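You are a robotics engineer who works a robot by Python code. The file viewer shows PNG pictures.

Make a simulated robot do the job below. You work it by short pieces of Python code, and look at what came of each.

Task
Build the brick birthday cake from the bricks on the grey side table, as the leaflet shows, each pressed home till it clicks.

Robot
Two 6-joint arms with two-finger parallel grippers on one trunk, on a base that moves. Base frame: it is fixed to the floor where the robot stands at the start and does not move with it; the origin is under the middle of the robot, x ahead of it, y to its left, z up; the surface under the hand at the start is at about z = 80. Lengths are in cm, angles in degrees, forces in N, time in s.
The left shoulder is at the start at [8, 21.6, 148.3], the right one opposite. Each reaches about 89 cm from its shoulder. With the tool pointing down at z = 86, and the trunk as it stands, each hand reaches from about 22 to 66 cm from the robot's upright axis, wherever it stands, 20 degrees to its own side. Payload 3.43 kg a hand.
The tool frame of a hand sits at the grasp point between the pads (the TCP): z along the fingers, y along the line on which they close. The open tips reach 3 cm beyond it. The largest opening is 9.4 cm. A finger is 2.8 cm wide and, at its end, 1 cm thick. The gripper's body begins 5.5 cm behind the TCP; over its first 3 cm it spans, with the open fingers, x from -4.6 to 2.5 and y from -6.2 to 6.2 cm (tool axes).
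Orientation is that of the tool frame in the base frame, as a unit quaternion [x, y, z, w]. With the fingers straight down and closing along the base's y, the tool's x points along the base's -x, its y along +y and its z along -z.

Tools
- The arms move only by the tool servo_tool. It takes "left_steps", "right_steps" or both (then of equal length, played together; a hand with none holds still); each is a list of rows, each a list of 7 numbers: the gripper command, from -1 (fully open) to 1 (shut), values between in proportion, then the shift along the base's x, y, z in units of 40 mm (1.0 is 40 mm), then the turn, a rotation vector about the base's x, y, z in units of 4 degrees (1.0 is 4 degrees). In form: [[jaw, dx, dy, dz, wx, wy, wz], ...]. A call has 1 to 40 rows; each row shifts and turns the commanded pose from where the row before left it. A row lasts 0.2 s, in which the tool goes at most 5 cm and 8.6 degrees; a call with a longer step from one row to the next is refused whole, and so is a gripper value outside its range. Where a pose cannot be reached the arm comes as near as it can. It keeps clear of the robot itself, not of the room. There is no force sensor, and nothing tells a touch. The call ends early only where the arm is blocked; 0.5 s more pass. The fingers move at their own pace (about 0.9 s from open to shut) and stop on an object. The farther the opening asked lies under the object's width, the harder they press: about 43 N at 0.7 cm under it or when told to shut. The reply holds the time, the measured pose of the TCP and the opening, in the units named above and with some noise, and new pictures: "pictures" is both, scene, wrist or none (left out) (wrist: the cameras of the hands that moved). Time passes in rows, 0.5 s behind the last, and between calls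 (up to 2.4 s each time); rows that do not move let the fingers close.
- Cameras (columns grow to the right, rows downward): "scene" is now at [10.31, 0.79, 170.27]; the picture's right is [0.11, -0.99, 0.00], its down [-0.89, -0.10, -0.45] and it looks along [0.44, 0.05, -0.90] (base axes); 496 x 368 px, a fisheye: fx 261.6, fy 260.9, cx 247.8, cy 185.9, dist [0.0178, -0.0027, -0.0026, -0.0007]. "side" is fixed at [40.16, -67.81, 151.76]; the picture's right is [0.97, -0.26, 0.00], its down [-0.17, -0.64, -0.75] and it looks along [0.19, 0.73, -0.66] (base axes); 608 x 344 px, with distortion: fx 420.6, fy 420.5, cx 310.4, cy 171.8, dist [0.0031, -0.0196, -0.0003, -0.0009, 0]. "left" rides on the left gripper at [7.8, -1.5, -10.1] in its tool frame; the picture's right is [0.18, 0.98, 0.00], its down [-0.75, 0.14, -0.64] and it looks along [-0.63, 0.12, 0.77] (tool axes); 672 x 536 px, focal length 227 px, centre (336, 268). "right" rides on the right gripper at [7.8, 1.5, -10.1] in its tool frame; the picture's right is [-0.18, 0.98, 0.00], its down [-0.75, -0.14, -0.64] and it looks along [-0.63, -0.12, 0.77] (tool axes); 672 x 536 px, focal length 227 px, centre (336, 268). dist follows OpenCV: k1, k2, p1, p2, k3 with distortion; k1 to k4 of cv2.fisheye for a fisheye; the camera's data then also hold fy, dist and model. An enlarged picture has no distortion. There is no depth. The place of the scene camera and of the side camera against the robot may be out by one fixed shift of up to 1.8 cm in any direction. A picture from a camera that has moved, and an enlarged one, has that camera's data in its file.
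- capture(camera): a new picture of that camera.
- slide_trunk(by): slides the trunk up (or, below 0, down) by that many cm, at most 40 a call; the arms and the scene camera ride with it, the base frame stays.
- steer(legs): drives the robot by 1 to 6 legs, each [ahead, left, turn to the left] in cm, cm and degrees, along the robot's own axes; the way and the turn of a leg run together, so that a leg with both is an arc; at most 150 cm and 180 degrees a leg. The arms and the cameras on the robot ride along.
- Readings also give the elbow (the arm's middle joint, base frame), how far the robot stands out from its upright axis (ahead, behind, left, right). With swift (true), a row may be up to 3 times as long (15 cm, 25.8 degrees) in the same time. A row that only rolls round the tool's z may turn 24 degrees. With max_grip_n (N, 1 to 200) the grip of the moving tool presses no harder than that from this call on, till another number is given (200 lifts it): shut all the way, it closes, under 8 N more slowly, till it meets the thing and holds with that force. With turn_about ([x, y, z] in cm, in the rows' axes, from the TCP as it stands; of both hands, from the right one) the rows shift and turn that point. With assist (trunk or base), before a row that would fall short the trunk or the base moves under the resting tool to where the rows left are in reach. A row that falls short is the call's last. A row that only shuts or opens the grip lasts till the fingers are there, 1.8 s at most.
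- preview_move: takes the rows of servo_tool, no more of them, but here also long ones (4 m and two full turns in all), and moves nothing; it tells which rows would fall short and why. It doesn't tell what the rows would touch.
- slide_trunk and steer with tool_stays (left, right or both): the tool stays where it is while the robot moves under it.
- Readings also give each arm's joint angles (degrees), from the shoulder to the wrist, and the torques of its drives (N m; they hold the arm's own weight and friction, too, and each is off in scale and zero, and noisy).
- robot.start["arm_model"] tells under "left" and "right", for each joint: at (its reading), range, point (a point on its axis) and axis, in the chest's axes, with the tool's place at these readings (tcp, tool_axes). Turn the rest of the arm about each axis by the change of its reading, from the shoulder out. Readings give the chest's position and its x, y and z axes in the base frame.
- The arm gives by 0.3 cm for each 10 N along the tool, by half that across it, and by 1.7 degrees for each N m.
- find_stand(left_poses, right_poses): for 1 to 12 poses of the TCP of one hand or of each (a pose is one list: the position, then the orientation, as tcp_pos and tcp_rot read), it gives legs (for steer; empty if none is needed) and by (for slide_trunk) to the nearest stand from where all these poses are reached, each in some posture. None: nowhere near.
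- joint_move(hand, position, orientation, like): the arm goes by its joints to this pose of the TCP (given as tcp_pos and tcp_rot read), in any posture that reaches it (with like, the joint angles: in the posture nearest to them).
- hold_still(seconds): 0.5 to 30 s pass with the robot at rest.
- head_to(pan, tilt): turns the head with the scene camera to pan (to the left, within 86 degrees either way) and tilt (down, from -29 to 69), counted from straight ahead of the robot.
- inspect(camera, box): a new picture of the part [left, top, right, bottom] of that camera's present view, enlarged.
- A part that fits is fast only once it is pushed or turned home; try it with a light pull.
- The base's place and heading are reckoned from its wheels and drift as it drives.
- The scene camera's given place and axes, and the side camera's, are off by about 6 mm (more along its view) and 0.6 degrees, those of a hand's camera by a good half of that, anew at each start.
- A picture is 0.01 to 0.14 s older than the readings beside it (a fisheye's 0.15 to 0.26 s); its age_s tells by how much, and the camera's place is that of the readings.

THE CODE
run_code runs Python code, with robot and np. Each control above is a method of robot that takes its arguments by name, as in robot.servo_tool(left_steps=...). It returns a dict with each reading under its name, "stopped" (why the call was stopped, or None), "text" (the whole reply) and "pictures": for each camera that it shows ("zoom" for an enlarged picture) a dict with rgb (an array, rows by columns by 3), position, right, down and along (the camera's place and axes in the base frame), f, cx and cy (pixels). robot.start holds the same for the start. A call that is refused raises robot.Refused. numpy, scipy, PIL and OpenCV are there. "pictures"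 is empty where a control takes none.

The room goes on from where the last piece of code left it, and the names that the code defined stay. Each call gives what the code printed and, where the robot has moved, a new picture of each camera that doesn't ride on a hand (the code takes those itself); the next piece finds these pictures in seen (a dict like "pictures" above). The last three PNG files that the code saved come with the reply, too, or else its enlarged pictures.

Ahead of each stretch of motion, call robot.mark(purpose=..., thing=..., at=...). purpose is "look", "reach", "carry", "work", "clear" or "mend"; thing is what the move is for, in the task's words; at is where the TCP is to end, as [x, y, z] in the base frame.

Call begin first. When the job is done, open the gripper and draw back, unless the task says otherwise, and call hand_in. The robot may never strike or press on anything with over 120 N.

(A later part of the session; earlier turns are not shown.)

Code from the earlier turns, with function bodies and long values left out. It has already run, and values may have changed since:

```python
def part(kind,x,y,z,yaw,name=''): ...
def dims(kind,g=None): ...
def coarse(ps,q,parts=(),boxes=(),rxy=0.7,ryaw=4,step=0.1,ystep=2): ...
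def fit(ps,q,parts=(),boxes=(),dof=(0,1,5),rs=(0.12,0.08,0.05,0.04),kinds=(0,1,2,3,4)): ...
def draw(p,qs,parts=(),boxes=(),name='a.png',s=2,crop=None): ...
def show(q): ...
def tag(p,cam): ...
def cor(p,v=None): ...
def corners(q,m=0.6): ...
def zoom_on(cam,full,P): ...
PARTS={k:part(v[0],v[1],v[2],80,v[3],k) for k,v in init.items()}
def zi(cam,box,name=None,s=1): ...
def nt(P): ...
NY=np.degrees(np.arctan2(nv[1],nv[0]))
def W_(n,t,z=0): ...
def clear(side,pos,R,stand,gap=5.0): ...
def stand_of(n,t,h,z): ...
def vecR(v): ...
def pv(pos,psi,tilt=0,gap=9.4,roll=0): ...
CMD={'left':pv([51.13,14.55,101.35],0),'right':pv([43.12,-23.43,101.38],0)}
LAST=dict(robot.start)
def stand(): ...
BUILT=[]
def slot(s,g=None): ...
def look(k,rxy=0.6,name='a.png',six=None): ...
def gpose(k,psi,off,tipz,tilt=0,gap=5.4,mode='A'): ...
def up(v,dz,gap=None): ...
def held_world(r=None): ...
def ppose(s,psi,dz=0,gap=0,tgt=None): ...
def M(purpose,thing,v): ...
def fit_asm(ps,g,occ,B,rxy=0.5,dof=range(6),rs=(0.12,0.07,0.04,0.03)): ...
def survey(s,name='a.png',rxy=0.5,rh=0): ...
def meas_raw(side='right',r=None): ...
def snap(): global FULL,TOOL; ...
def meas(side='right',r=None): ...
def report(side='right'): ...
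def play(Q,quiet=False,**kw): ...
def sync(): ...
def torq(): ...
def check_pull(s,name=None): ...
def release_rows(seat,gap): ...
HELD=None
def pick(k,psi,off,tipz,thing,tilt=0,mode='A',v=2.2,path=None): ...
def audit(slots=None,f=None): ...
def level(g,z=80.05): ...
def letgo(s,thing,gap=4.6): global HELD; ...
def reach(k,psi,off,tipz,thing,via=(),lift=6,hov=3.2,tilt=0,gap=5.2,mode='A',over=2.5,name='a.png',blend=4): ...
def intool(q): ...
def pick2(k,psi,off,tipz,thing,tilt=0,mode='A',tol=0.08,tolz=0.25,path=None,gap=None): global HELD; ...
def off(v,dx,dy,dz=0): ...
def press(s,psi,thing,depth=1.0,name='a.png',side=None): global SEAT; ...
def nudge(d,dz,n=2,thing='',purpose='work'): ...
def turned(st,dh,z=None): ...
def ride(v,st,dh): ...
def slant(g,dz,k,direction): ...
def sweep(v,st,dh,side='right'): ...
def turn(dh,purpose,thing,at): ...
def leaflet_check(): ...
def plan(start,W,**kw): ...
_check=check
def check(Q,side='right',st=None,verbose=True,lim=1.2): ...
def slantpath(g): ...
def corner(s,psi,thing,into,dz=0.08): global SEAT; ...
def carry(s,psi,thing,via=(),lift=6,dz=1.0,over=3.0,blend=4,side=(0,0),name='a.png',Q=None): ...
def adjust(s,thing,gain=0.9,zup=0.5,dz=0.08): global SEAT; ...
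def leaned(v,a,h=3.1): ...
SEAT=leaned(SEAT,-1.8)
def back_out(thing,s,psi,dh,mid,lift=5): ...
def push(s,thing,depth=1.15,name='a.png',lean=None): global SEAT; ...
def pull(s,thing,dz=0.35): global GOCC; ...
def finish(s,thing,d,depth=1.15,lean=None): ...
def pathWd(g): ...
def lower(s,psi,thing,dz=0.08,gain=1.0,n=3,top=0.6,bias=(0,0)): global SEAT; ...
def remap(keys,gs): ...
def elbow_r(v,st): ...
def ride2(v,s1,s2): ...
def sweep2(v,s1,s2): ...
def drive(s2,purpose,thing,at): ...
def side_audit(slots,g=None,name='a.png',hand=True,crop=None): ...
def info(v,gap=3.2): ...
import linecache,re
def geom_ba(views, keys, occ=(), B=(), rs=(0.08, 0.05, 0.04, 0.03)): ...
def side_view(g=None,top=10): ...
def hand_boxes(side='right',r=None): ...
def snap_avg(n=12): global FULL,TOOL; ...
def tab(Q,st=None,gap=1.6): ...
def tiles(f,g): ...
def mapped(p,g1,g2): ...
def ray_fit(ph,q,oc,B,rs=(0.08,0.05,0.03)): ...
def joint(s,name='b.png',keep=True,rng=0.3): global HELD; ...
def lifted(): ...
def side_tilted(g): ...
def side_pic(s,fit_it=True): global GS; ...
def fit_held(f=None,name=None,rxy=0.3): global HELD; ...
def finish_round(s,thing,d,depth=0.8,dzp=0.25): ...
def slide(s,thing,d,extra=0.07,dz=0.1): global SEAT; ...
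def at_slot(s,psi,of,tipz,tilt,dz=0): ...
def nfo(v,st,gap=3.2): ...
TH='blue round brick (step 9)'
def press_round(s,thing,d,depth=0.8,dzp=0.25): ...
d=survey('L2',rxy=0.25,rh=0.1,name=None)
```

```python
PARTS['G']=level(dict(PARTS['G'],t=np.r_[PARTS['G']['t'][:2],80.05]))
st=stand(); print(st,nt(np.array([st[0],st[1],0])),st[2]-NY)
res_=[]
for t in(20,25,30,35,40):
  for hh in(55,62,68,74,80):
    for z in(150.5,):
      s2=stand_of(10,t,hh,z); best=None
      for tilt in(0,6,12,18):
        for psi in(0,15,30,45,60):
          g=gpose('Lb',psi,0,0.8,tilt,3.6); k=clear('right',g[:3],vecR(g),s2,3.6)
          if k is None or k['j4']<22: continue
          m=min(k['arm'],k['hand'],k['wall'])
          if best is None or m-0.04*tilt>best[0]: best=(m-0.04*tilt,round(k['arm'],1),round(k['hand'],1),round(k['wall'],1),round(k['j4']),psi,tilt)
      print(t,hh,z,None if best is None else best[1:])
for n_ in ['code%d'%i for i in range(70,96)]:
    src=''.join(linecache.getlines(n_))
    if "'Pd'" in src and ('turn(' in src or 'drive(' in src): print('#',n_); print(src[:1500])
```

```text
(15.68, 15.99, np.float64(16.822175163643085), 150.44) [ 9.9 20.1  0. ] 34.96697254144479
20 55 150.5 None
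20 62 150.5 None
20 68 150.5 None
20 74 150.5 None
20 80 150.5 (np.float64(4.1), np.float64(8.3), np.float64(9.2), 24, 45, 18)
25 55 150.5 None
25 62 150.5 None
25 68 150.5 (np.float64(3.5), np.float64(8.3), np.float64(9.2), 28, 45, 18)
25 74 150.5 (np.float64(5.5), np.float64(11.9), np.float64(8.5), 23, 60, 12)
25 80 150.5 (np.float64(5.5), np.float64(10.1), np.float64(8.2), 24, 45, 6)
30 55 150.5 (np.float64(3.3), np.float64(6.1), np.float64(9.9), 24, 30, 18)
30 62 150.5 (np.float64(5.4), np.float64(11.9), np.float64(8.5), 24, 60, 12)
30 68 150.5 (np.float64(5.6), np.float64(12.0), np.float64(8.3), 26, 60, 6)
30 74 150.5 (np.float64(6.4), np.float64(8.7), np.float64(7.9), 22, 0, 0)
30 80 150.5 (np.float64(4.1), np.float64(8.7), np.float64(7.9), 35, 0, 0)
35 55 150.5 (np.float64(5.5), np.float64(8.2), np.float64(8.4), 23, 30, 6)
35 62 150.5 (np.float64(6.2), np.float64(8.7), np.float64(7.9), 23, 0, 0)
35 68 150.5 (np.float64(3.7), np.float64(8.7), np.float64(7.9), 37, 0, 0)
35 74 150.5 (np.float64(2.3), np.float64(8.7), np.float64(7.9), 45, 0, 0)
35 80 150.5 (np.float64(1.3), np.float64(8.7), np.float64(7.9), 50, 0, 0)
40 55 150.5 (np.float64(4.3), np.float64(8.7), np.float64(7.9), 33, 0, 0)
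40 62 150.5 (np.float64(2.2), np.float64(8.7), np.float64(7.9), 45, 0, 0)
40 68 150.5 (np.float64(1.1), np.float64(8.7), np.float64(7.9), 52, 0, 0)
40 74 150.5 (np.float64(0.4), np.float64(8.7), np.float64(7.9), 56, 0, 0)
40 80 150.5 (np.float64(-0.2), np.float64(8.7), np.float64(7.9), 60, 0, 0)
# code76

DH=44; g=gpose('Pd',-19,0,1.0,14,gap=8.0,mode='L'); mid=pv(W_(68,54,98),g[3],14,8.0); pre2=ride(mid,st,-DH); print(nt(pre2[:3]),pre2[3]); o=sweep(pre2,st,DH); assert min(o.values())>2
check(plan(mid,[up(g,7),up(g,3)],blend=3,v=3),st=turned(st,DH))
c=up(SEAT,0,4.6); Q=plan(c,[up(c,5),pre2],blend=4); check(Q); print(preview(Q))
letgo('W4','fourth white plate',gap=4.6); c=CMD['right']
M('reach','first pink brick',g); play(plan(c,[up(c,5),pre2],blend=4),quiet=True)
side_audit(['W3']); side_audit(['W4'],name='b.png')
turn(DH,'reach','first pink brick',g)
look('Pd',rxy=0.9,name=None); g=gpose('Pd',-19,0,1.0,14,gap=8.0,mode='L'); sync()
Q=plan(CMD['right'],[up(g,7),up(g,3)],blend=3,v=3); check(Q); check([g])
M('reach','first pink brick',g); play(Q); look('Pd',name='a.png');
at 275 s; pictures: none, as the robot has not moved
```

```python
s2=stand_of(10,25.5,76,150.45)
for tilt in(4,6,8,10,12):
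    for psi in(30,45,60): print(tilt,psi,nfo(gpose('Lb',psi,0,0.95,tilt,3.6),s2),'| L1',nfo(at_slot('L1',psi,0,0.95,tilt,2),st))
print({k:v for k,v in LAST.items() if k not in('text','pictures')})
```

```text
4 30 None | L1 arm 7.5 hand 5.4 wall 23.4 j4 110.9 roll 22.9 elbow 20.5
4 45 None | L1 arm 7.7 hand 5.9 wall 23.2 j4 110.6 roll 38.7 elbow 20.5
4 60 None | L1 arm 7.8 hand 5.9 wall 23.4 j4 110.2 roll 54.4 elbow 20.5
6 30 arm 6.3 hand 8.2 wall 8.4 j4 18.3 roll -0.2 elbow 45.4 | L1 arm 7.8 hand 5.7 wall 23.7 j4 111.7 roll 23.6 elbow 20.2
6 45 arm 7.0 hand 10.1 wall 8.2 j4 15.6 roll 15.6 elbow 46.1 | L1 arm 8.1 hand 6.2 wall 23.4 j4 111.3 roll 39.9 elbow 20.2
6 60 None | L1 arm 8.3 hand 6.4 wall 23.5 j4 110.7 roll 55.9 elbow 20.2
8 30 arm 4.6 hand 7.8 wall 8.7 j4 27.9 roll -0.2 elbow 43.2 | L1 arm 8.1 hand 6.1 wall 23.9 j4 112.4 roll 24.4 elbow 20.0
8 45 arm 5.0 hand 9.8 wall 8.4 j4 26.8 roll 15.8 elbow 43.6 | L1 arm 8.5 hand 6.6 wall 23.6 j4 111.9 roll 41.1 elbow 19.9
8 60 arm 6.0 hand 12.2 wall 8.4 j4 22.9 roll 31.7 elbow 44.7 | L1 arm 8.8 hand 6.9 wall 23.6 j4 111.1 roll 57.4 elbow 19.9
10 30 arm 3.4 hand 7.5 wall 9.0 j4 33.3 roll -0.2 elbow 41.8 | L1 arm 8.5 hand 6.4 wall 24.2 j4 113.0 roll 25.3 elbow 19.7
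10 45 arm 3.9 hand 9.5 wall 8.5 j4 32.3 roll 16.1 elbow 42.3 | L1 arm 9.0 hand 7.0 wall 23.8 j4 112.4 roll 42.4 elbow 19.5
10 60 arm 4.8 hand 12.1 wall 8.4 j4 28.9 roll 32.2 elbow 43.3 | L1 arm 9.3 hand 7.3 wall 23.7 j4 111.4 roll 59.0 elbow 19.5
12 30 arm 2.5 hand 7.1 wall 9.3 j4 37.3 roll -0.2 elbow 40.6 | L1 arm 8.8 hand 6.7 wall 24.5 j4 113.6 roll 26.2 elbow 19.5
12 45 arm 3.0 hand 9.2 wall 8.7 j4 36.3 roll 16.3 elbow 41.1 | L1 arm 9.4 hand 7.3 wall 24.0 j4 112.7 roll 43.8 elbow 19.2
12 60 arm 4.0 hand 11.9 wall 8.5 j4 32.9 roll 32.7 elbow 42.2 | L1 arm 9.8 hand 7.7 wall 23.8 j4 111.6 roll 60.7 elbow 19.2
{'stopped': None, 'time': 275.3, 'left_tcp_pos': [38.35, 63.58, 108.17], 'left_tcp_rot': [-0.416, 0.895, 0.067, 0.148], 'left_finger_gap': 9.38, 'left_joint angles': [32.5, -10.6, 0.0, 132.0, 0.0, -102.6, 0.6], 'left_joint torques': [-0.9, 4.11, -0.11, 6.85, 0.17, 0.4, -0.08], 'left_elbow': [15.07, 36.57, 114.2], 'right_tcp_pos': [52.61, -2.16, 90.76], 'right_tcp_rot': [0.518, 0.855, 0.0, 0.002], 'right_finger_gap': 1.42, 'right_joint angles': [16.1, -19.7, 0.0, 109.6, -0.1, -89.7, 63.1], 'right_joint torques': [-0.06, 4.04, 0.44, 7.73, 0.03, -0.1, 0.0], 'right_elbow': [20.69, -2.44, 115.06], "right joints allow a turn about the tool's z of": [100.0, -230.0], 'trunk travel left (down, up)': [-83.6, 0.4], 'robot x, y, heading': [15.48, 16.02, 16.8], 'stands out': [40.5, 38.4, 45.1, 37.6], 'chest position': [15.68, 15.99, 150.44], 'chest axes': [[0.9572, 0.2894, 0.0001], [-0.2894, 0.9572, -0.0001], [-0.0001, 0.0001, 1.0]], 'head pan, tilt': [6.2, 63.5]}
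at 275 s; pictures: none, as the robot has not moved
```

```python
g=gpose('Lb',45,0,0.95,8,3.6)
for mid in [pv(W_(66,58,97),45,8,3.6),pv(W_(66,62,96),45,8,3.6),pv(W_(67,56,98),45,8,3.6),pv(W_(67,64,94),45,8,3.6)]:
    pre2=ride2(mid,s2,st); print(nt(mid[:3]),nt(pre2[:3]),pre2[3].round(1),nfo(mid,s2),'|',nfo(pre2,st)); sweep2(pre2,st,s2)
    try: check(plan(mid,[up(g,7),up(g,3)],blend=3,v=3),st=s2)
    except Exception as e: print(e)
```

```text
[66. 58. 97.] [73.5  7.8 97. ] 4.0 arm 3.1 hand 7.9 wall 10.2 j4 89.6 roll 22.4 elbow 31.9 | arm 19.0 hand 25.0 wall 3.2 j4 89.6 roll 22.4 elbow 31.9
sweep {'arm': 2.5, 'hand': 7.9, 'wall': 1.8}
13 rows {'arm': 2.8, 'hand': 8.0, 'wall': 8.4, 'j4': 43.9, 'j1max': 35.0, 'j4max': 87.0, 'j6max': 91.0, 'rollmax': 22.0}
[66. 62. 96.] [76.1 10.8 96. ] 4.0 arm 3.2 hand 7.8 wall 10.2 j4 81.8 roll 18.5 elbow 34.0 | arm 17.7 hand 23.8 wall 0.6 j4 81.8 roll 18.5 elbow 34.0
sweep {'arm': 2.6, 'hand': 7.8, 'wall': -0.2}
11 rows {'arm': 3.1, 'hand': 8.0, 'wall': 8.4, 'j4': 43.9, 'j1max': 31.0, 'j4max': 79.0, 'j6max': 87.0, 'rollmax': 18.0}
[67. 56. 98.] [72.9  5.7 98. ] 4.0 arm 3.1 hand 8.9 wall 9.2 j4 92.3 roll 25.4 elbow 31.7 | arm 20.0 hand 26.7 wall 3.7 j4 92.3 roll 25.4 elbow 31.7
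sweep {'arm': 2.6, 'hand': 8.9, 'wall': 1.9}
15 rows {'arm': 2.8, 'hand': 9.0, 'wall': 8.4, 'j4': 43.9, 'j1max': 37.0, 'j4max': 90.0, 'j6max': 93.0, 'rollmax': 25.0}
[67. 64. 94.] [78.2 11.7 94. ] 4.0 arm 3.2 hand 8.9 wall 9.2 j4 72.7 roll 17.6 elbow 35.9 | arm 17.4 hand 24.4 wall -1.5 j4 72.7 roll 17.6 elbow 35.9
sweep {'arm': 2.9, 'hand': 8.9, 'wall': -2.2}
9 rows {'arm': 3.2, 'hand': 9.1, 'wall': 8.4, 'j4': 43.9, 'j1max': 30.0, 'j4max': 70.0, 'j6max': 82.0, 'rollmax': 17.0}
at 275 s; pictures: none, as the robot has not moved
```

```python
import io,contextlib
best=[]
for n_ in(63,64,65,66):
    for t_ in(50,53,56):
        for z_ in(99,101,103):
            mid=pv(W_(n_,t_,z_),45,8,3.6); pre2=ride2(mid,s2,st)
            with contextlib.redirect_stdout(io.StringIO()):
                o=sweep2(pre2,st,s2)
                o2=_check(plan(mid,[up(g,8),up(g,3)],blend=3,v=3),'right',s2,False)
            best.append((round(min(min(o.values()),o2['arm'],o2['hand'])-0.15*(z_-99),2),n_,t_,z_,o,o2['arm'],o2['hand']))
for b in sorted(best,key=lambda b:-b[0])[:8]: print(b)
```

```text
(3.0, 63, 56, 99, {'arm': 3.3, 'hand': 5.0, 'wall': 5.4}, 3.0, 5.3)
(3.0, 64, 56, 99, {'arm': 3.1, 'hand': 6.0, 'wall': 4.5}, 3.0, 6.3)
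(3.0, 65, 56, 99, {'arm': 3.0, 'hand': 7.0, 'wall': 3.7}, 3.0, 7.2)
(2.9, 63, 56, 101, {'arm': 3.7, 'hand': 5.3, 'wall': 5.4}, 3.2, 5.4)
(2.9, 64, 56, 101, {'arm': 3.5, 'hand': 6.2, 'wall': 4.5}, 3.2, 6.3)
(2.9, 65, 56, 101, {'arm': 3.3, 'hand': 7.2, 'wall': 3.7}, 3.2, 7.3)
(2.9, 66, 53, 99, {'arm': 3.0, 'hand': 8.0, 'wall': 4.1}, 2.9, 8.1)
(2.8, 63, 53, 99, {'arm': 3.5, 'hand': 5.0, 'wall': 6.8}, 2.8, 5.3)
at 275 s; pictures: none, as the robot has not moved
```

```python
mid=pv(W_(64.5,55,100),45,8,3.6); pre2=ride2(mid,s2,st); o=sweep2(pre2,st,s2); assert min(o.values())>2.5
c=up(SEAT,-0.02,3.0); Q=plan(c,[up(c,3.6),pre2],blend=[2.0]); tab(Q); check(Q)
letgo('L2',TH,gap=3.0)
M('reach',TH,g); play(Q,quiet=True)
side_audit(['L2'],name='b.png',hand=False)
S0=st
drive(s2,'reach',TH,g)
q,inf=look('Lb',rxy=1.2,name='a.png'); print(nt(q['t']))
```

```text
sweep {'arm': 3.3, 'hand': 6.6, 'wall': 4.6}
[[ 50.8  14.4  -0.6  -2.4   8.3 -62.   10.9   4.6  24.9  19.2]
 [ 51.7  14.1   0.3  -2.6  10.8 -59.1  11.3   5.3  24.1  19.1]
 [ 53.8  13.2   2.5  -3.2  11.5 -52.   12.5   6.8  22.   19.4]
 [ 55.9  12.4   4.8  -3.8  12.2 -44.9  13.8   8.4  20.1  20. ]
 [ 58.   11.5   7.   -4.4  12.8 -37.8  15.4  10.3  18.2  20.8]
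 [ 60.1  10.7   9.2  -5.   13.4 -30.8  17.1  12.3  16.4  21.9]
 [ 62.2   9.8  11.5  -5.6  14.  -23.7  18.2  14.5  14.7  23.1]
 [ 64.3   9.   13.7  -6.1  14.6 -16.6  18.8  17.   12.9  24.5]
 [ 66.4   8.2  15.9  -6.7  15.2  -9.5  19.2  19.6  10.5  26.1]
 [ 68.5   7.3  18.2  -7.2  15.8  -2.4  19.7  22.3   8.3  27.9]
 [ 69.9   6.8  19.6  -7.6  16.2   2.2  19.9  24.2   6.8  29.1]
 [ 70.4   6.6  20.1  -7.7  16.4   4.   20.   24.8   6.3  29.6]]
23 rows {'arm': 10.9, 'hand': 4.6, 'wall': 6.3, 'j4': 100.5, 'j1max': 37.0, 'j4max': 115.0, 'j6max': 99.0, 'rollmax': 63.0}
side G base t=[54.197 -0.787 80.05 ] yaw=-25.47 tilt=[-0.02  0.2 ] {'n': 2583, 'med': 0.44, 'inl': 0.94}
L2 dz 0.009 lean [-0. -0.] {'n': 62, 'nvis': 65, 'med': 0.27, 'inl': 0.92}
t=281.7 tcp [78.21 32.49 99.99] err [-0.07  0.04 -0.01] rot err [ 0.19 -0.2  -0.25] gap 3.64 chest 150.61 J [37.1, 5.6, 0.0, 100.8, 3.4, -98.8, -23.3]
stand [ 17.4   20.96  58.26 150.61] [10.  25.3  0. ] 76.4 None
Lb cyl t=[85.583 43.376 80.05 ] yaw=0.76 tilt=[0. 0.] {'n': 22, 'nvis': 22, 'med': 0.39, 'inl': 0.95} shift [-0.08  0.43  0.  ]
[67.8 67.9 80. ]
at 282 s; pictures: scene, side, b.png, a.png
```

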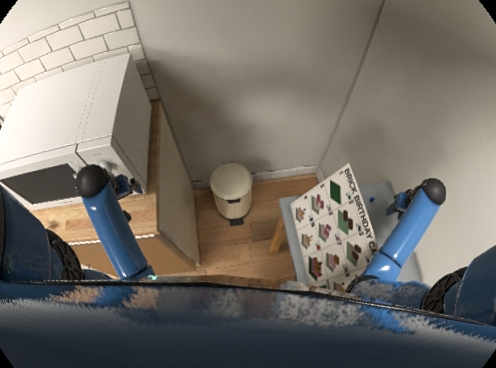

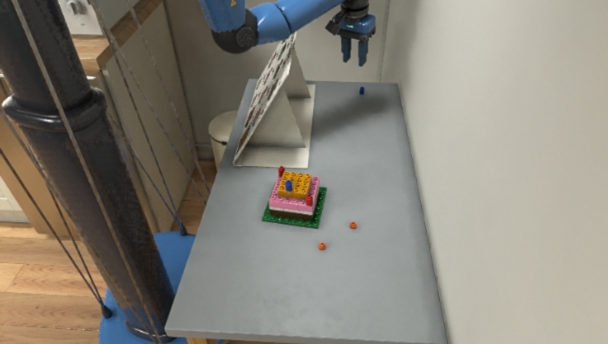

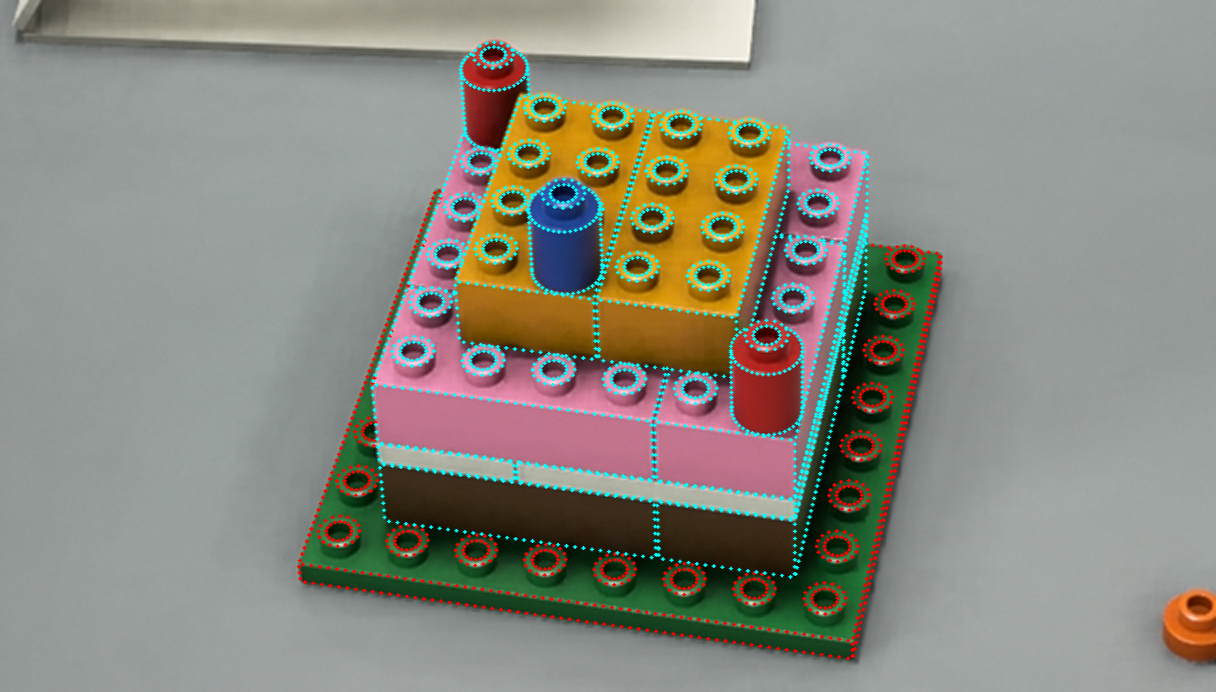

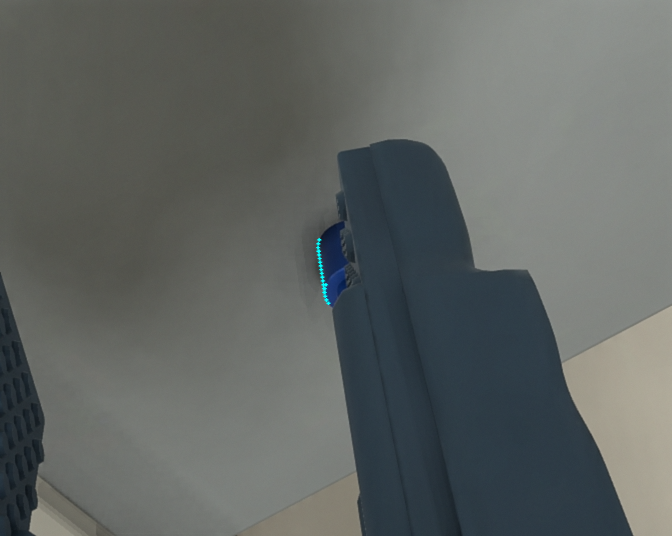

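```python
GS=side_tilted(part('base',54.2,-0.79,80.05,-25.47,'G'))
fs_=tag(robot.capture(camera='scene')['pictures']['scene'],'scene'); q0=PARTS['Lb']
p=cor(zoom_on('scene',fs_,corners(q0,1.5))); q=coarse([p],q0,rxy=1.2,step=0.1); q,inf=fit([p],q,rs=(0.2,0.12,0.08)); print(q['t'],inf); draw(p,[q],name='b.png',s=1)
PARTS['Lb']=dict(q,t=(q['t']+q0['t'])/2)
sync(); st=stand(); g=gpose('Lb',45,0,0.95,8,3.6); print(nfo(g,st))
Q=plan(CMD['right'],[up(g,8),up(g,3)],blend=3,v=3); check(Q); check([g])
M('reach',TH,g); play(Q); q,inf=look('Lb',name='a.png'); print(nfo(gpose('Lb',45,0,0.95,8,3.6),stand()))
```

```text
[85.332 43.254 80.05 ] {'n': 115, 'nvis': 118, 'med': 0.34, 'inl': 0.9}
arm 5.2 hand 9.5 wall 8.7 j4 25.1 roll 15.3 elbow 43.9
17 rows {'arm': 3.2, 'hand': 6.4, 'wall': 8.7, 'j4': 43.1, 'j1max': 36.0, 'j4max': 98.0, 'j6max': 97.0, 'rollmax': 23.0}
1 rows {'arm': 5.2, 'hand': 9.5, 'wall': 8.7, 'j4': 25.1, 'j1max': 29.0, 'j4max': 25.0, 'j6max': 53.0, 'rollmax': 15.0}
t=283.9 tcp [85.18 43.02 87.2 ] err [0.02 0.   0.23] rot err [ 0.05 -0.14  0.17] gap 3.64 chest 150.53 J [28.7, 28.0, 0.0, 44.9, 2.4, -65.1, -16.4]
Lb cyl t=[85.692 43.51  80.05 ] yaw=0.76 tilt=[0. 0.] {'n': 116, 'nvis': 118, 'med': 0.44, 'inl': 0.81} shift [0.23 0.2  0.  ]
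arm 5.6 hand 9.7 wall 8.5 j4 22.9 roll 15.3 elbow 44.5
at 284 s; pictures: scene, side, b.png, a.png
```

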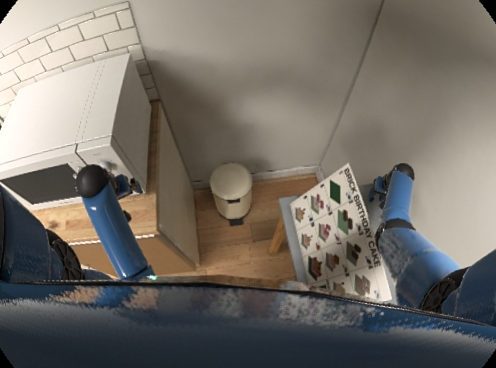

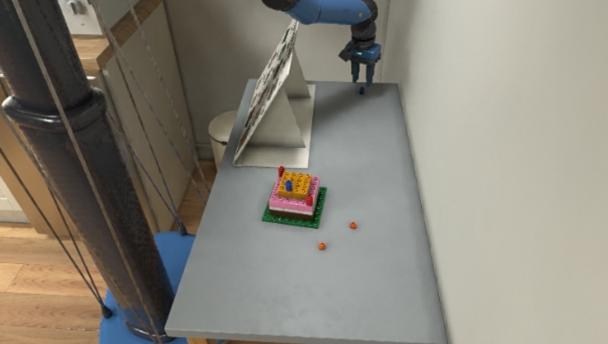

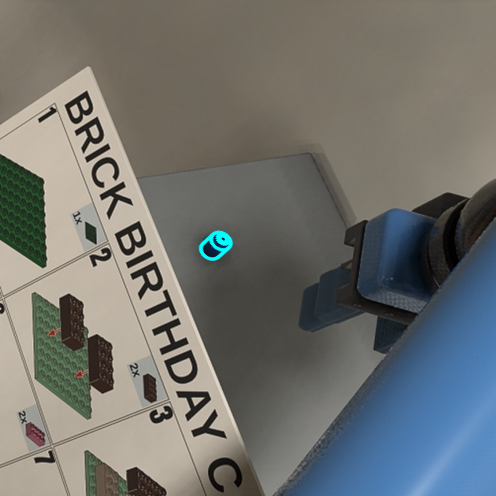

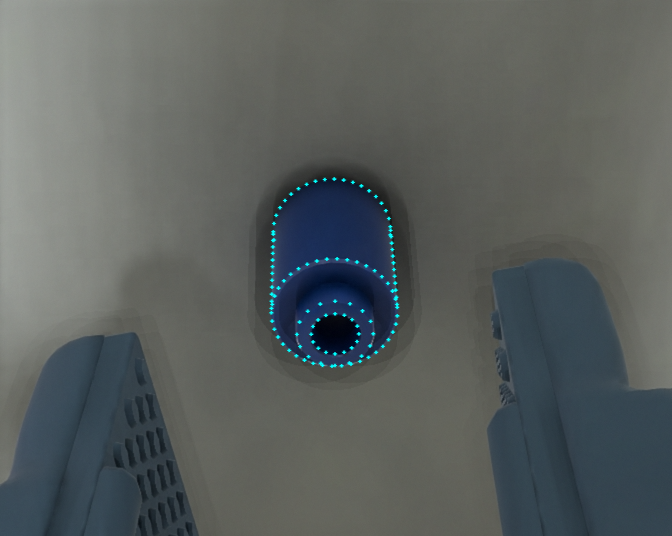

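```python
print(nfo(gpose('Lb',45,0,1.0,9,3.6),stand()))
_FREEZE=False
q,p_=pick2('Lb',45,0,1.0,TH,tilt=9,tol=0.25)
_FREEZE=True
def ydepth(y0=0.007):
    # slide the estimate along the camera's ray until it lies midway between the pads
    global HELD
    tp,tR=meas(); q=held_world(); ph=cor(FULL); u=tR.T@(q['t']+q['R'][:,2]*dims(q['kind'])[2]*0.6-ph['position']); u/=np.linalg.norm(u)
    l=(y0-HELD['t'][1])/u[1]; t=HELD['t']+l*u; print('y rule: lambda',round(l,2),t); return t
ydepth()
```

```text
arm 4.8 hand 9.5 wall 8.6 j4 27.2 roll 15.5 elbow 43.5
7 rows {'arm': 3.9, 'hand': 9.5, 'wall': 8.6, 'j4': 27.2, 'j1max': 29.0, 'j4max': 43.0, 'j6max': 63.0, 'rollmax': 16.0}
t=285.0 tcp [85.39 43.37 83.8 ] err [ 0.03  0.19 -0.21] rot err [-0.26  0.4   0.16] gap 3.64 chest 150.53 J [28.7, 35.9, 0.0, 23.6, 3.2, -51.2, -17.4]
Lb cyl t=[85.619 43.684 80.05 ] yaw=0.76 tilt=[0. 0.] {'n': 111, 'nvis': 112, 'med': 0.41, 'inl': 0.85} shift [-0.07  0.17  0.  ]
left to go (tool axes) [ 0.053  0.061 -0.226]
t=285.7 tcp [85.48 43.15 83.72] err [ 0.12 -0.03 -0.29] rot err [ 0.06  0.21 -0.25] gap 1.42 chest 150.53 J [28.8, 35.2, 0.0, 24.9, 3.3, -51.6, -17.2]
held [ 0.036 -0.035  3.914] med 1.15
y rule: lambda -0.41 [0.244 0.007 3.56 ]
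at 286 s; pictures: scene, side, a.png
```

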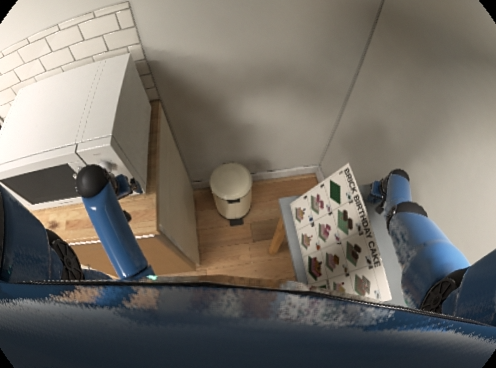

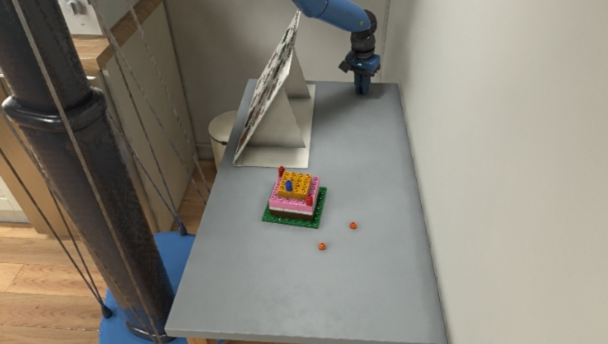

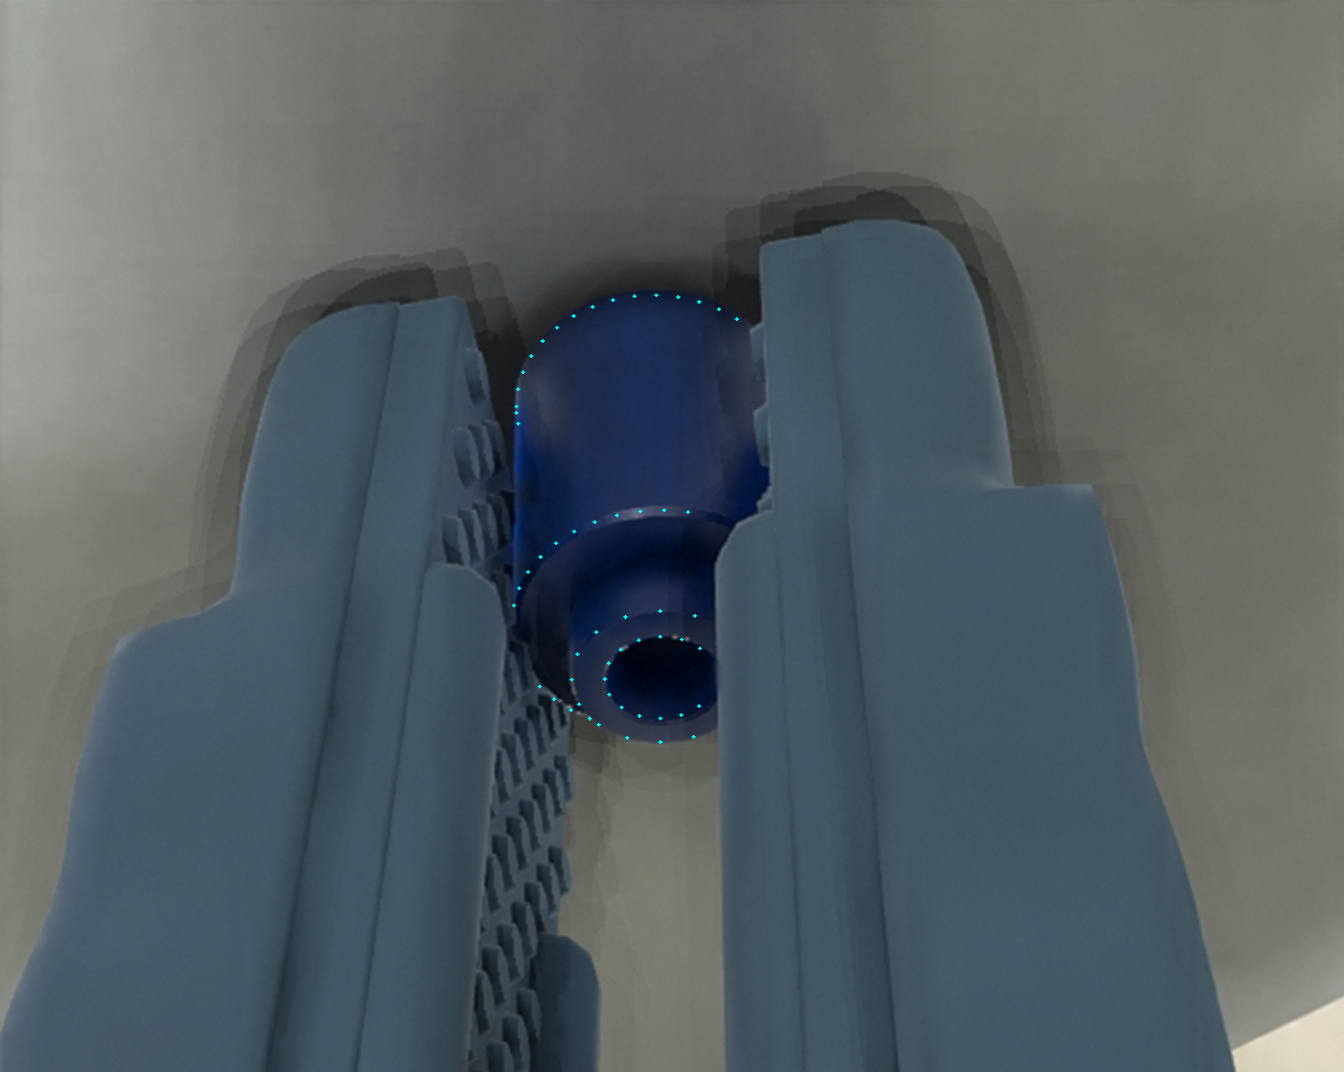

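```python
HELD['t']=ydepth()*0.7+HELD['t']*0.3
for i in range(3):
    q,p_=fit_held(rxy=0.1); ydepth()
    q2,inf=fit([p_],q,[],hand_boxes(),dof=(0,1,2),rs=(0.06,0.04,0.03)); tp,tR=meas(); print('free fit',tR.T@(q2['t']-tp),q2['t'],inf)
    q2,inf=fit([p_],q,[],hand_boxes(),dof=(0,1,2,3,4),rs=(0.06,0.04,0.03)); tp,tR=meas(); print('free fit with lean',tR.T@(q2['t']-tp),np.degrees((tR.T@q2['R'])[:2,2]),inf)
print(np.degrees(HELD['R'][:2,2]))
draw(p_,[q],[q],boxes=hand_boxes(),name='a.png',s=2)
```

```text
y rule: lambda -0.41 [0.244 0.007 3.56 ]
held [0.187 0.007 3.671] med 0.53
y rule: lambda -0.12 [0.244 0.007 3.56 ]
free fit [0.166 0.001 3.708] [85.762 43.443 80.035] {'n': 56, 'nvis': 59, 'med': 0.49, 'inl': 0.84}
free fit with lean [ 0.076 -0.035  3.93 ] [-10.884  -0.001] {'n': 55, 'nvis': 55, 'med': 0.48, 'inl': 0.71}
held [0.187 0.006 3.671] med 0.54
y rule: lambda -0.12 [0.244 0.007 3.56 ]
free fit [0.166 0.001 3.708] [85.762 43.443 80.035] {'n': 57, 'nvis': 59, 'med': 0.52, 'inl': 0.82}
free fit with lean [ 0.07  -0.037  3.946] [-11.065   0.063] {'n': 55, 'nvis': 55, 'med': 0.43, 'inl': 0.73}
held [0.187 0.007 3.671] med 0.52
y rule: lambda -0.12 [0.244 0.007 3.56 ]
free fit [0.166 0.001 3.708] [85.762 43.443 80.035] {'n': 57, 'nvis': 59, 'med': 0.46, 'inl': 0.84}
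free fit with lean [ 0.072 -0.036  3.942] [-11.113   0.024] {'n': 54, 'nvis': 54, 'med': 0.36, 'inl': 0.76}
[-8.963 -0.   ]
at 286 s; pictures: a.png
```

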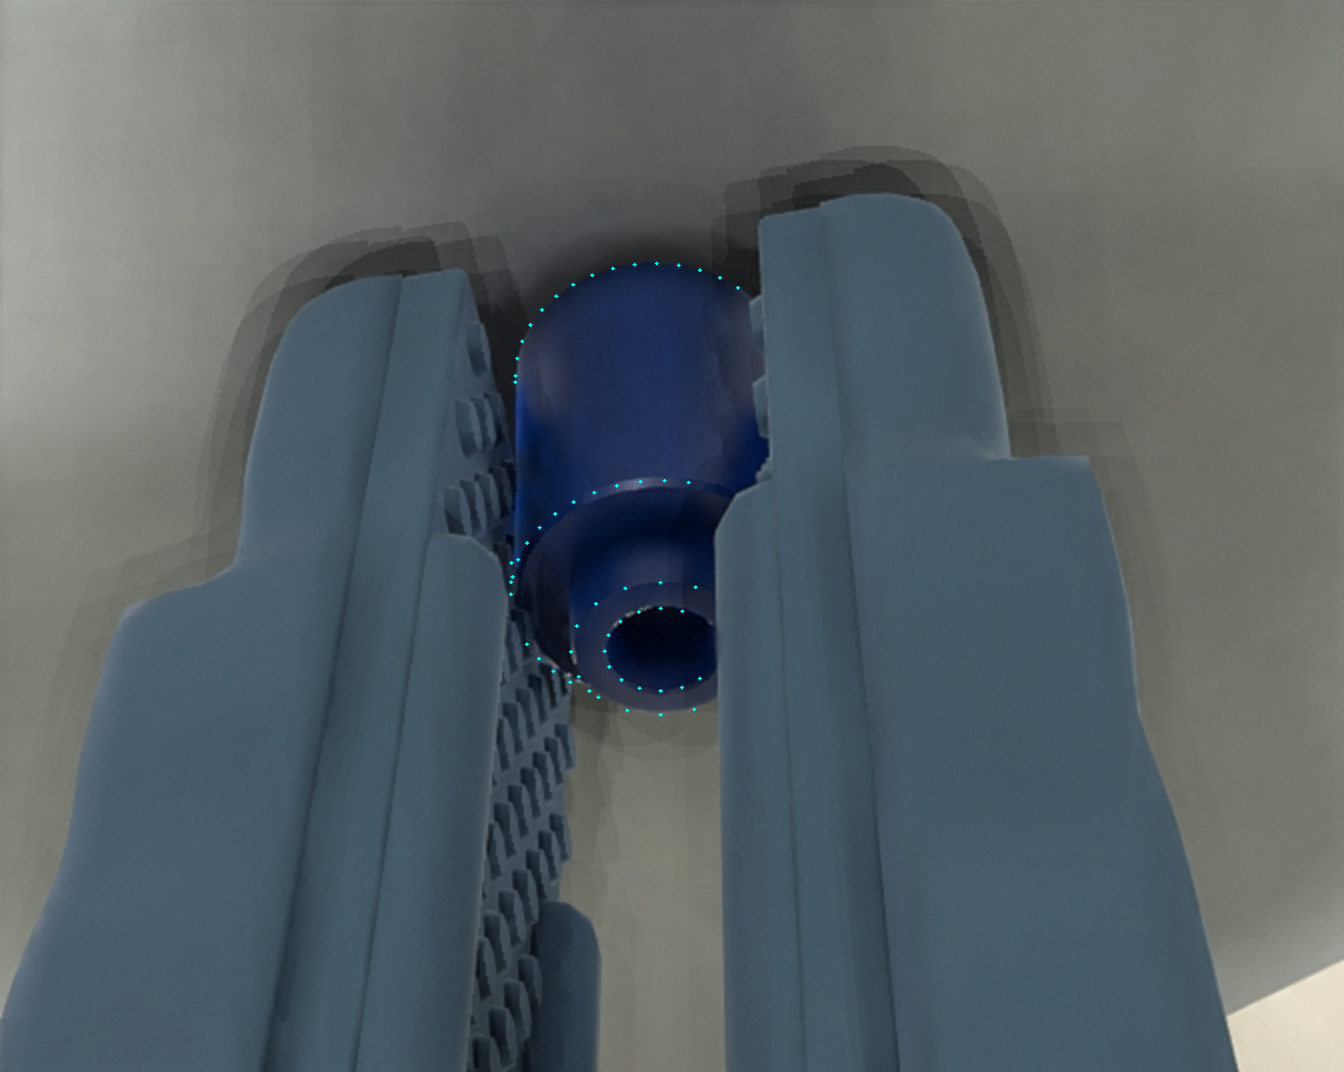

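```python
HELD['t']=np.array([0.195,0.007,3.655])
st=stand(); c=CMD['right'].copy(); s3=stand_of(10,20.0,35,st[3]); mid=pv(W_(64.5,55,100),48,9,0)
Q=plan(c,[up(c,7),mid],blend=3,v=3.2); check(Q); o=sweep2(mid,st,s3); assert min(o.values())>2.5
M('carry',TH,mid); play(Q,quiet=True)
drive(s3,'carry',TH,ppose('L1',60,0))
fs_=tag(robot.capture(camera='scene')['pictures']['scene'],'scene'); g0=PARTS['G']
p=cor(zoom_on('scene',fs_,np.vstack([corners(g0,1.5),corners(g0,0)+[0,0,7]]))); g1,inf=fit_asm([p],g0,[],[],rxy=1.2,dof=(0,1,5),rs=(0.25,0.15,0.1)); print(show(g1),inf)
qs_=[g1]+[slot(s,g1) for s in BUILT]; draw(p,qs_,qs_,name='a.png',s=2)
```

```text
17 rows {'arm': 2.9, 'hand': 7.0, 'wall': 8.6, 'j4': 34.9, 'j1max': 38.0, 'j4max': 101.0, 'j6max': 98.0, 'rollmax': 28.0}
sweep {'arm': 3.4, 'hand': 7.0, 'wall': 4.6}
t=290.4 tcp [ 68.31 -16.66  99.8 ] err [-0.15  0.21 -0.2 ] rot err [ 0.17  0.09 -0.02] gap 1.42 chest 150.41 J [38.0, 5.3, 0.0, 100.8, 4.4, -98.1, -26.8]
stand [ 15.89  16.07  15.81 150.41] [10.1 20.2  0. ] 34.0 None
G base t=[54.262 -0.264 80.05 ] yaw=-25.00 tilt=[0. 0.] {'n': 3073, 'med': 0.54, 'inl': 0.74}
at 290 s; pictures: scene, side, a.png
```

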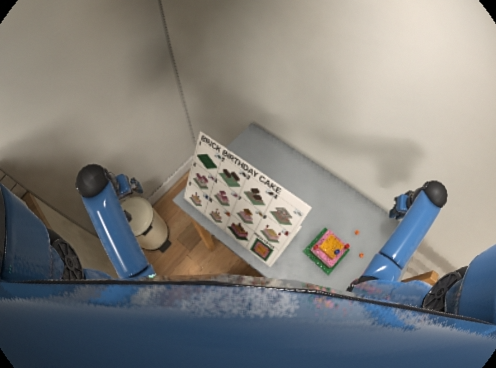

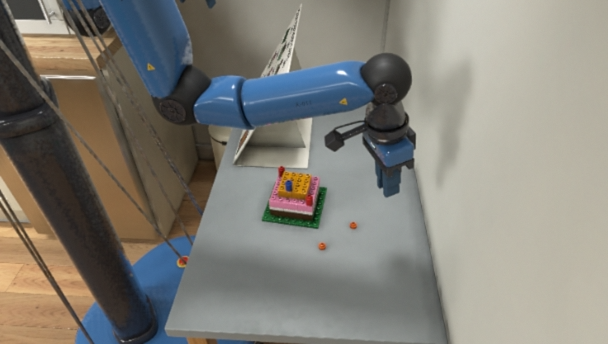

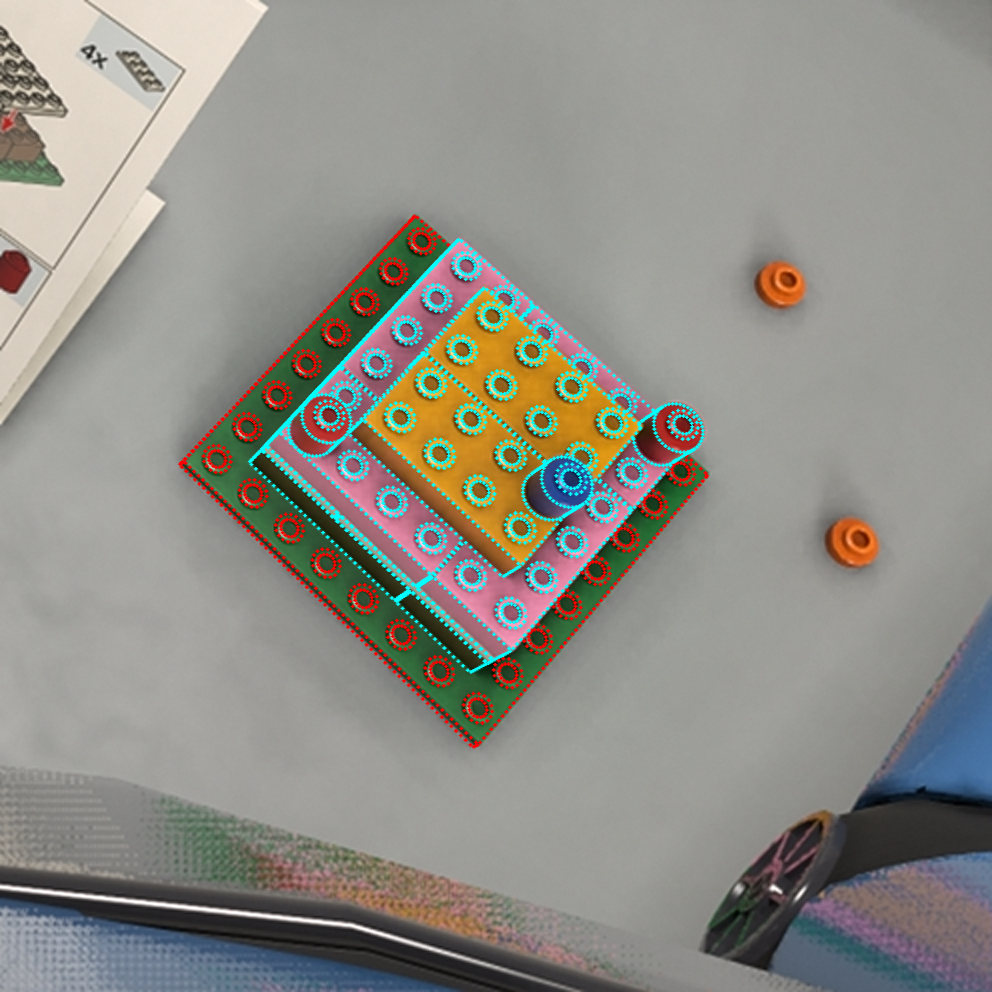

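```python
PARTS['G']=dict(g1,t=g1['t']+[0.12,-0.03,0])
for k in ['Da','Db']:
    q0=PARTS[k]; p=cor(zoom_on('scene',fs_,corners(q0,1.5))); q=coarse([p],q0,rxy=1.0,step=0.1); q,inf=fit([p],q,rs=(0.2,0.12,0.08)); print(k,q['t'],inf); PARTS[k]=dict(q,t=q['t']+[0.12,-0.03,0])
sync(); c=CMD['right'].copy(); h=ppose('L1',58,1.0); print(h)
Q=plan(c,[up(h,2.6),h],blend=[2.0]); tab(Q)
d=carry('L1',58,TH,Q=Q); d=joint('L1',keep=False)
```

```text
Da [65.076 -9.95  80.05 ] {'n': 98, 'nvis': 102, 'med': 0.24, 'inl': 0.95}
Db [ 56.925 -13.803  80.05 ] {'n': 100, 'nvis': 102, 'med': 0.27, 'inl': 0.95}
[55.926  1.218 91.731 58.028  9.    -0.     0.   ]
[[69.3  6.1 19.  -8.2 15.9  8.  20.6 24.7  7.4 28.5]
 [67.3  7.5 16.8 -6.9 15.2 13.9 20.2 22.8  9.3 26.7]
 [65.   9.3 14.3 -5.4 14.5 20.9 19.7 20.3 11.5 24.8]
 [62.7 11.  11.7 -4.  13.8 28.  19.  17.3 13.9 23. ]
 [60.4 12.8  9.2 -2.5 13.  35.  16.7 14.4 16.  21.6]
 [58.1 14.6  6.6 -1.  12.3 42.  14.2 11.8 18.2 20.6]
 [55.8 16.3  4.1  0.5 11.6 49.  11.8  9.7 20.5 20. ]
 [53.4 18.1  1.5  2.  10.7 56.   9.5  7.4 22.8 19.9]
 [52.8 18.6  0.8  2.4  8.9 58.   9.   7.1 23.5 19.9]
 [52.8 18.6  0.8  2.4  8.  58.   9.2  7.2 23.5 20. ]]
19 rows {'arm': 9.0, 'hand': 7.1, 'wall': 7.4, 'j4': 102.1, 'j1max': 37.0, 'j4max': 113.0, 'j6max': 98.0, 'rollmax': 56.0}
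t=292.8 tcp [55.91  1.19 91.72] err [-0.01 -0.02 -0.01] rot err [0.04 0.12 0.03] gap 1.42 chest 150.4 J [13.7, -17.0, 0.0, 108.5, 7.6, -86.5, -56.1]
held [0.2   0.012 3.659] med 0.46
G base t=[54.632 -0.285 80.155] yaw=-24.93 tilt=[-0.02  0.21] {'n': 4410, 'med': 0.33, 'inl': 0.94} shift [0.25 0.01 0.1 ]
rel to L1 dx,dy,dz [-0.217 -0.17   0.888] yaw 38.75 lean [ 0.23 -0.17]
side G base t=[54.209 -0.765 80.05 ] yaw=-25.47 tilt=[-0.05  0.24] {'n': 4112, 'med': 0.44, 'inl': 0.93}
joint: side pts 58 lambda 0.13 peak/median 1.22 hand med 0.6 shift [ 0.023  0.072 -0.106]
rel to L1 dx,dy,dz [-0.194 -0.097  0.782] yaw 38.75 lean [ 0.23 -0.17]
at 293 s; pictures: scene, side, a.png, b.png, c.png
```

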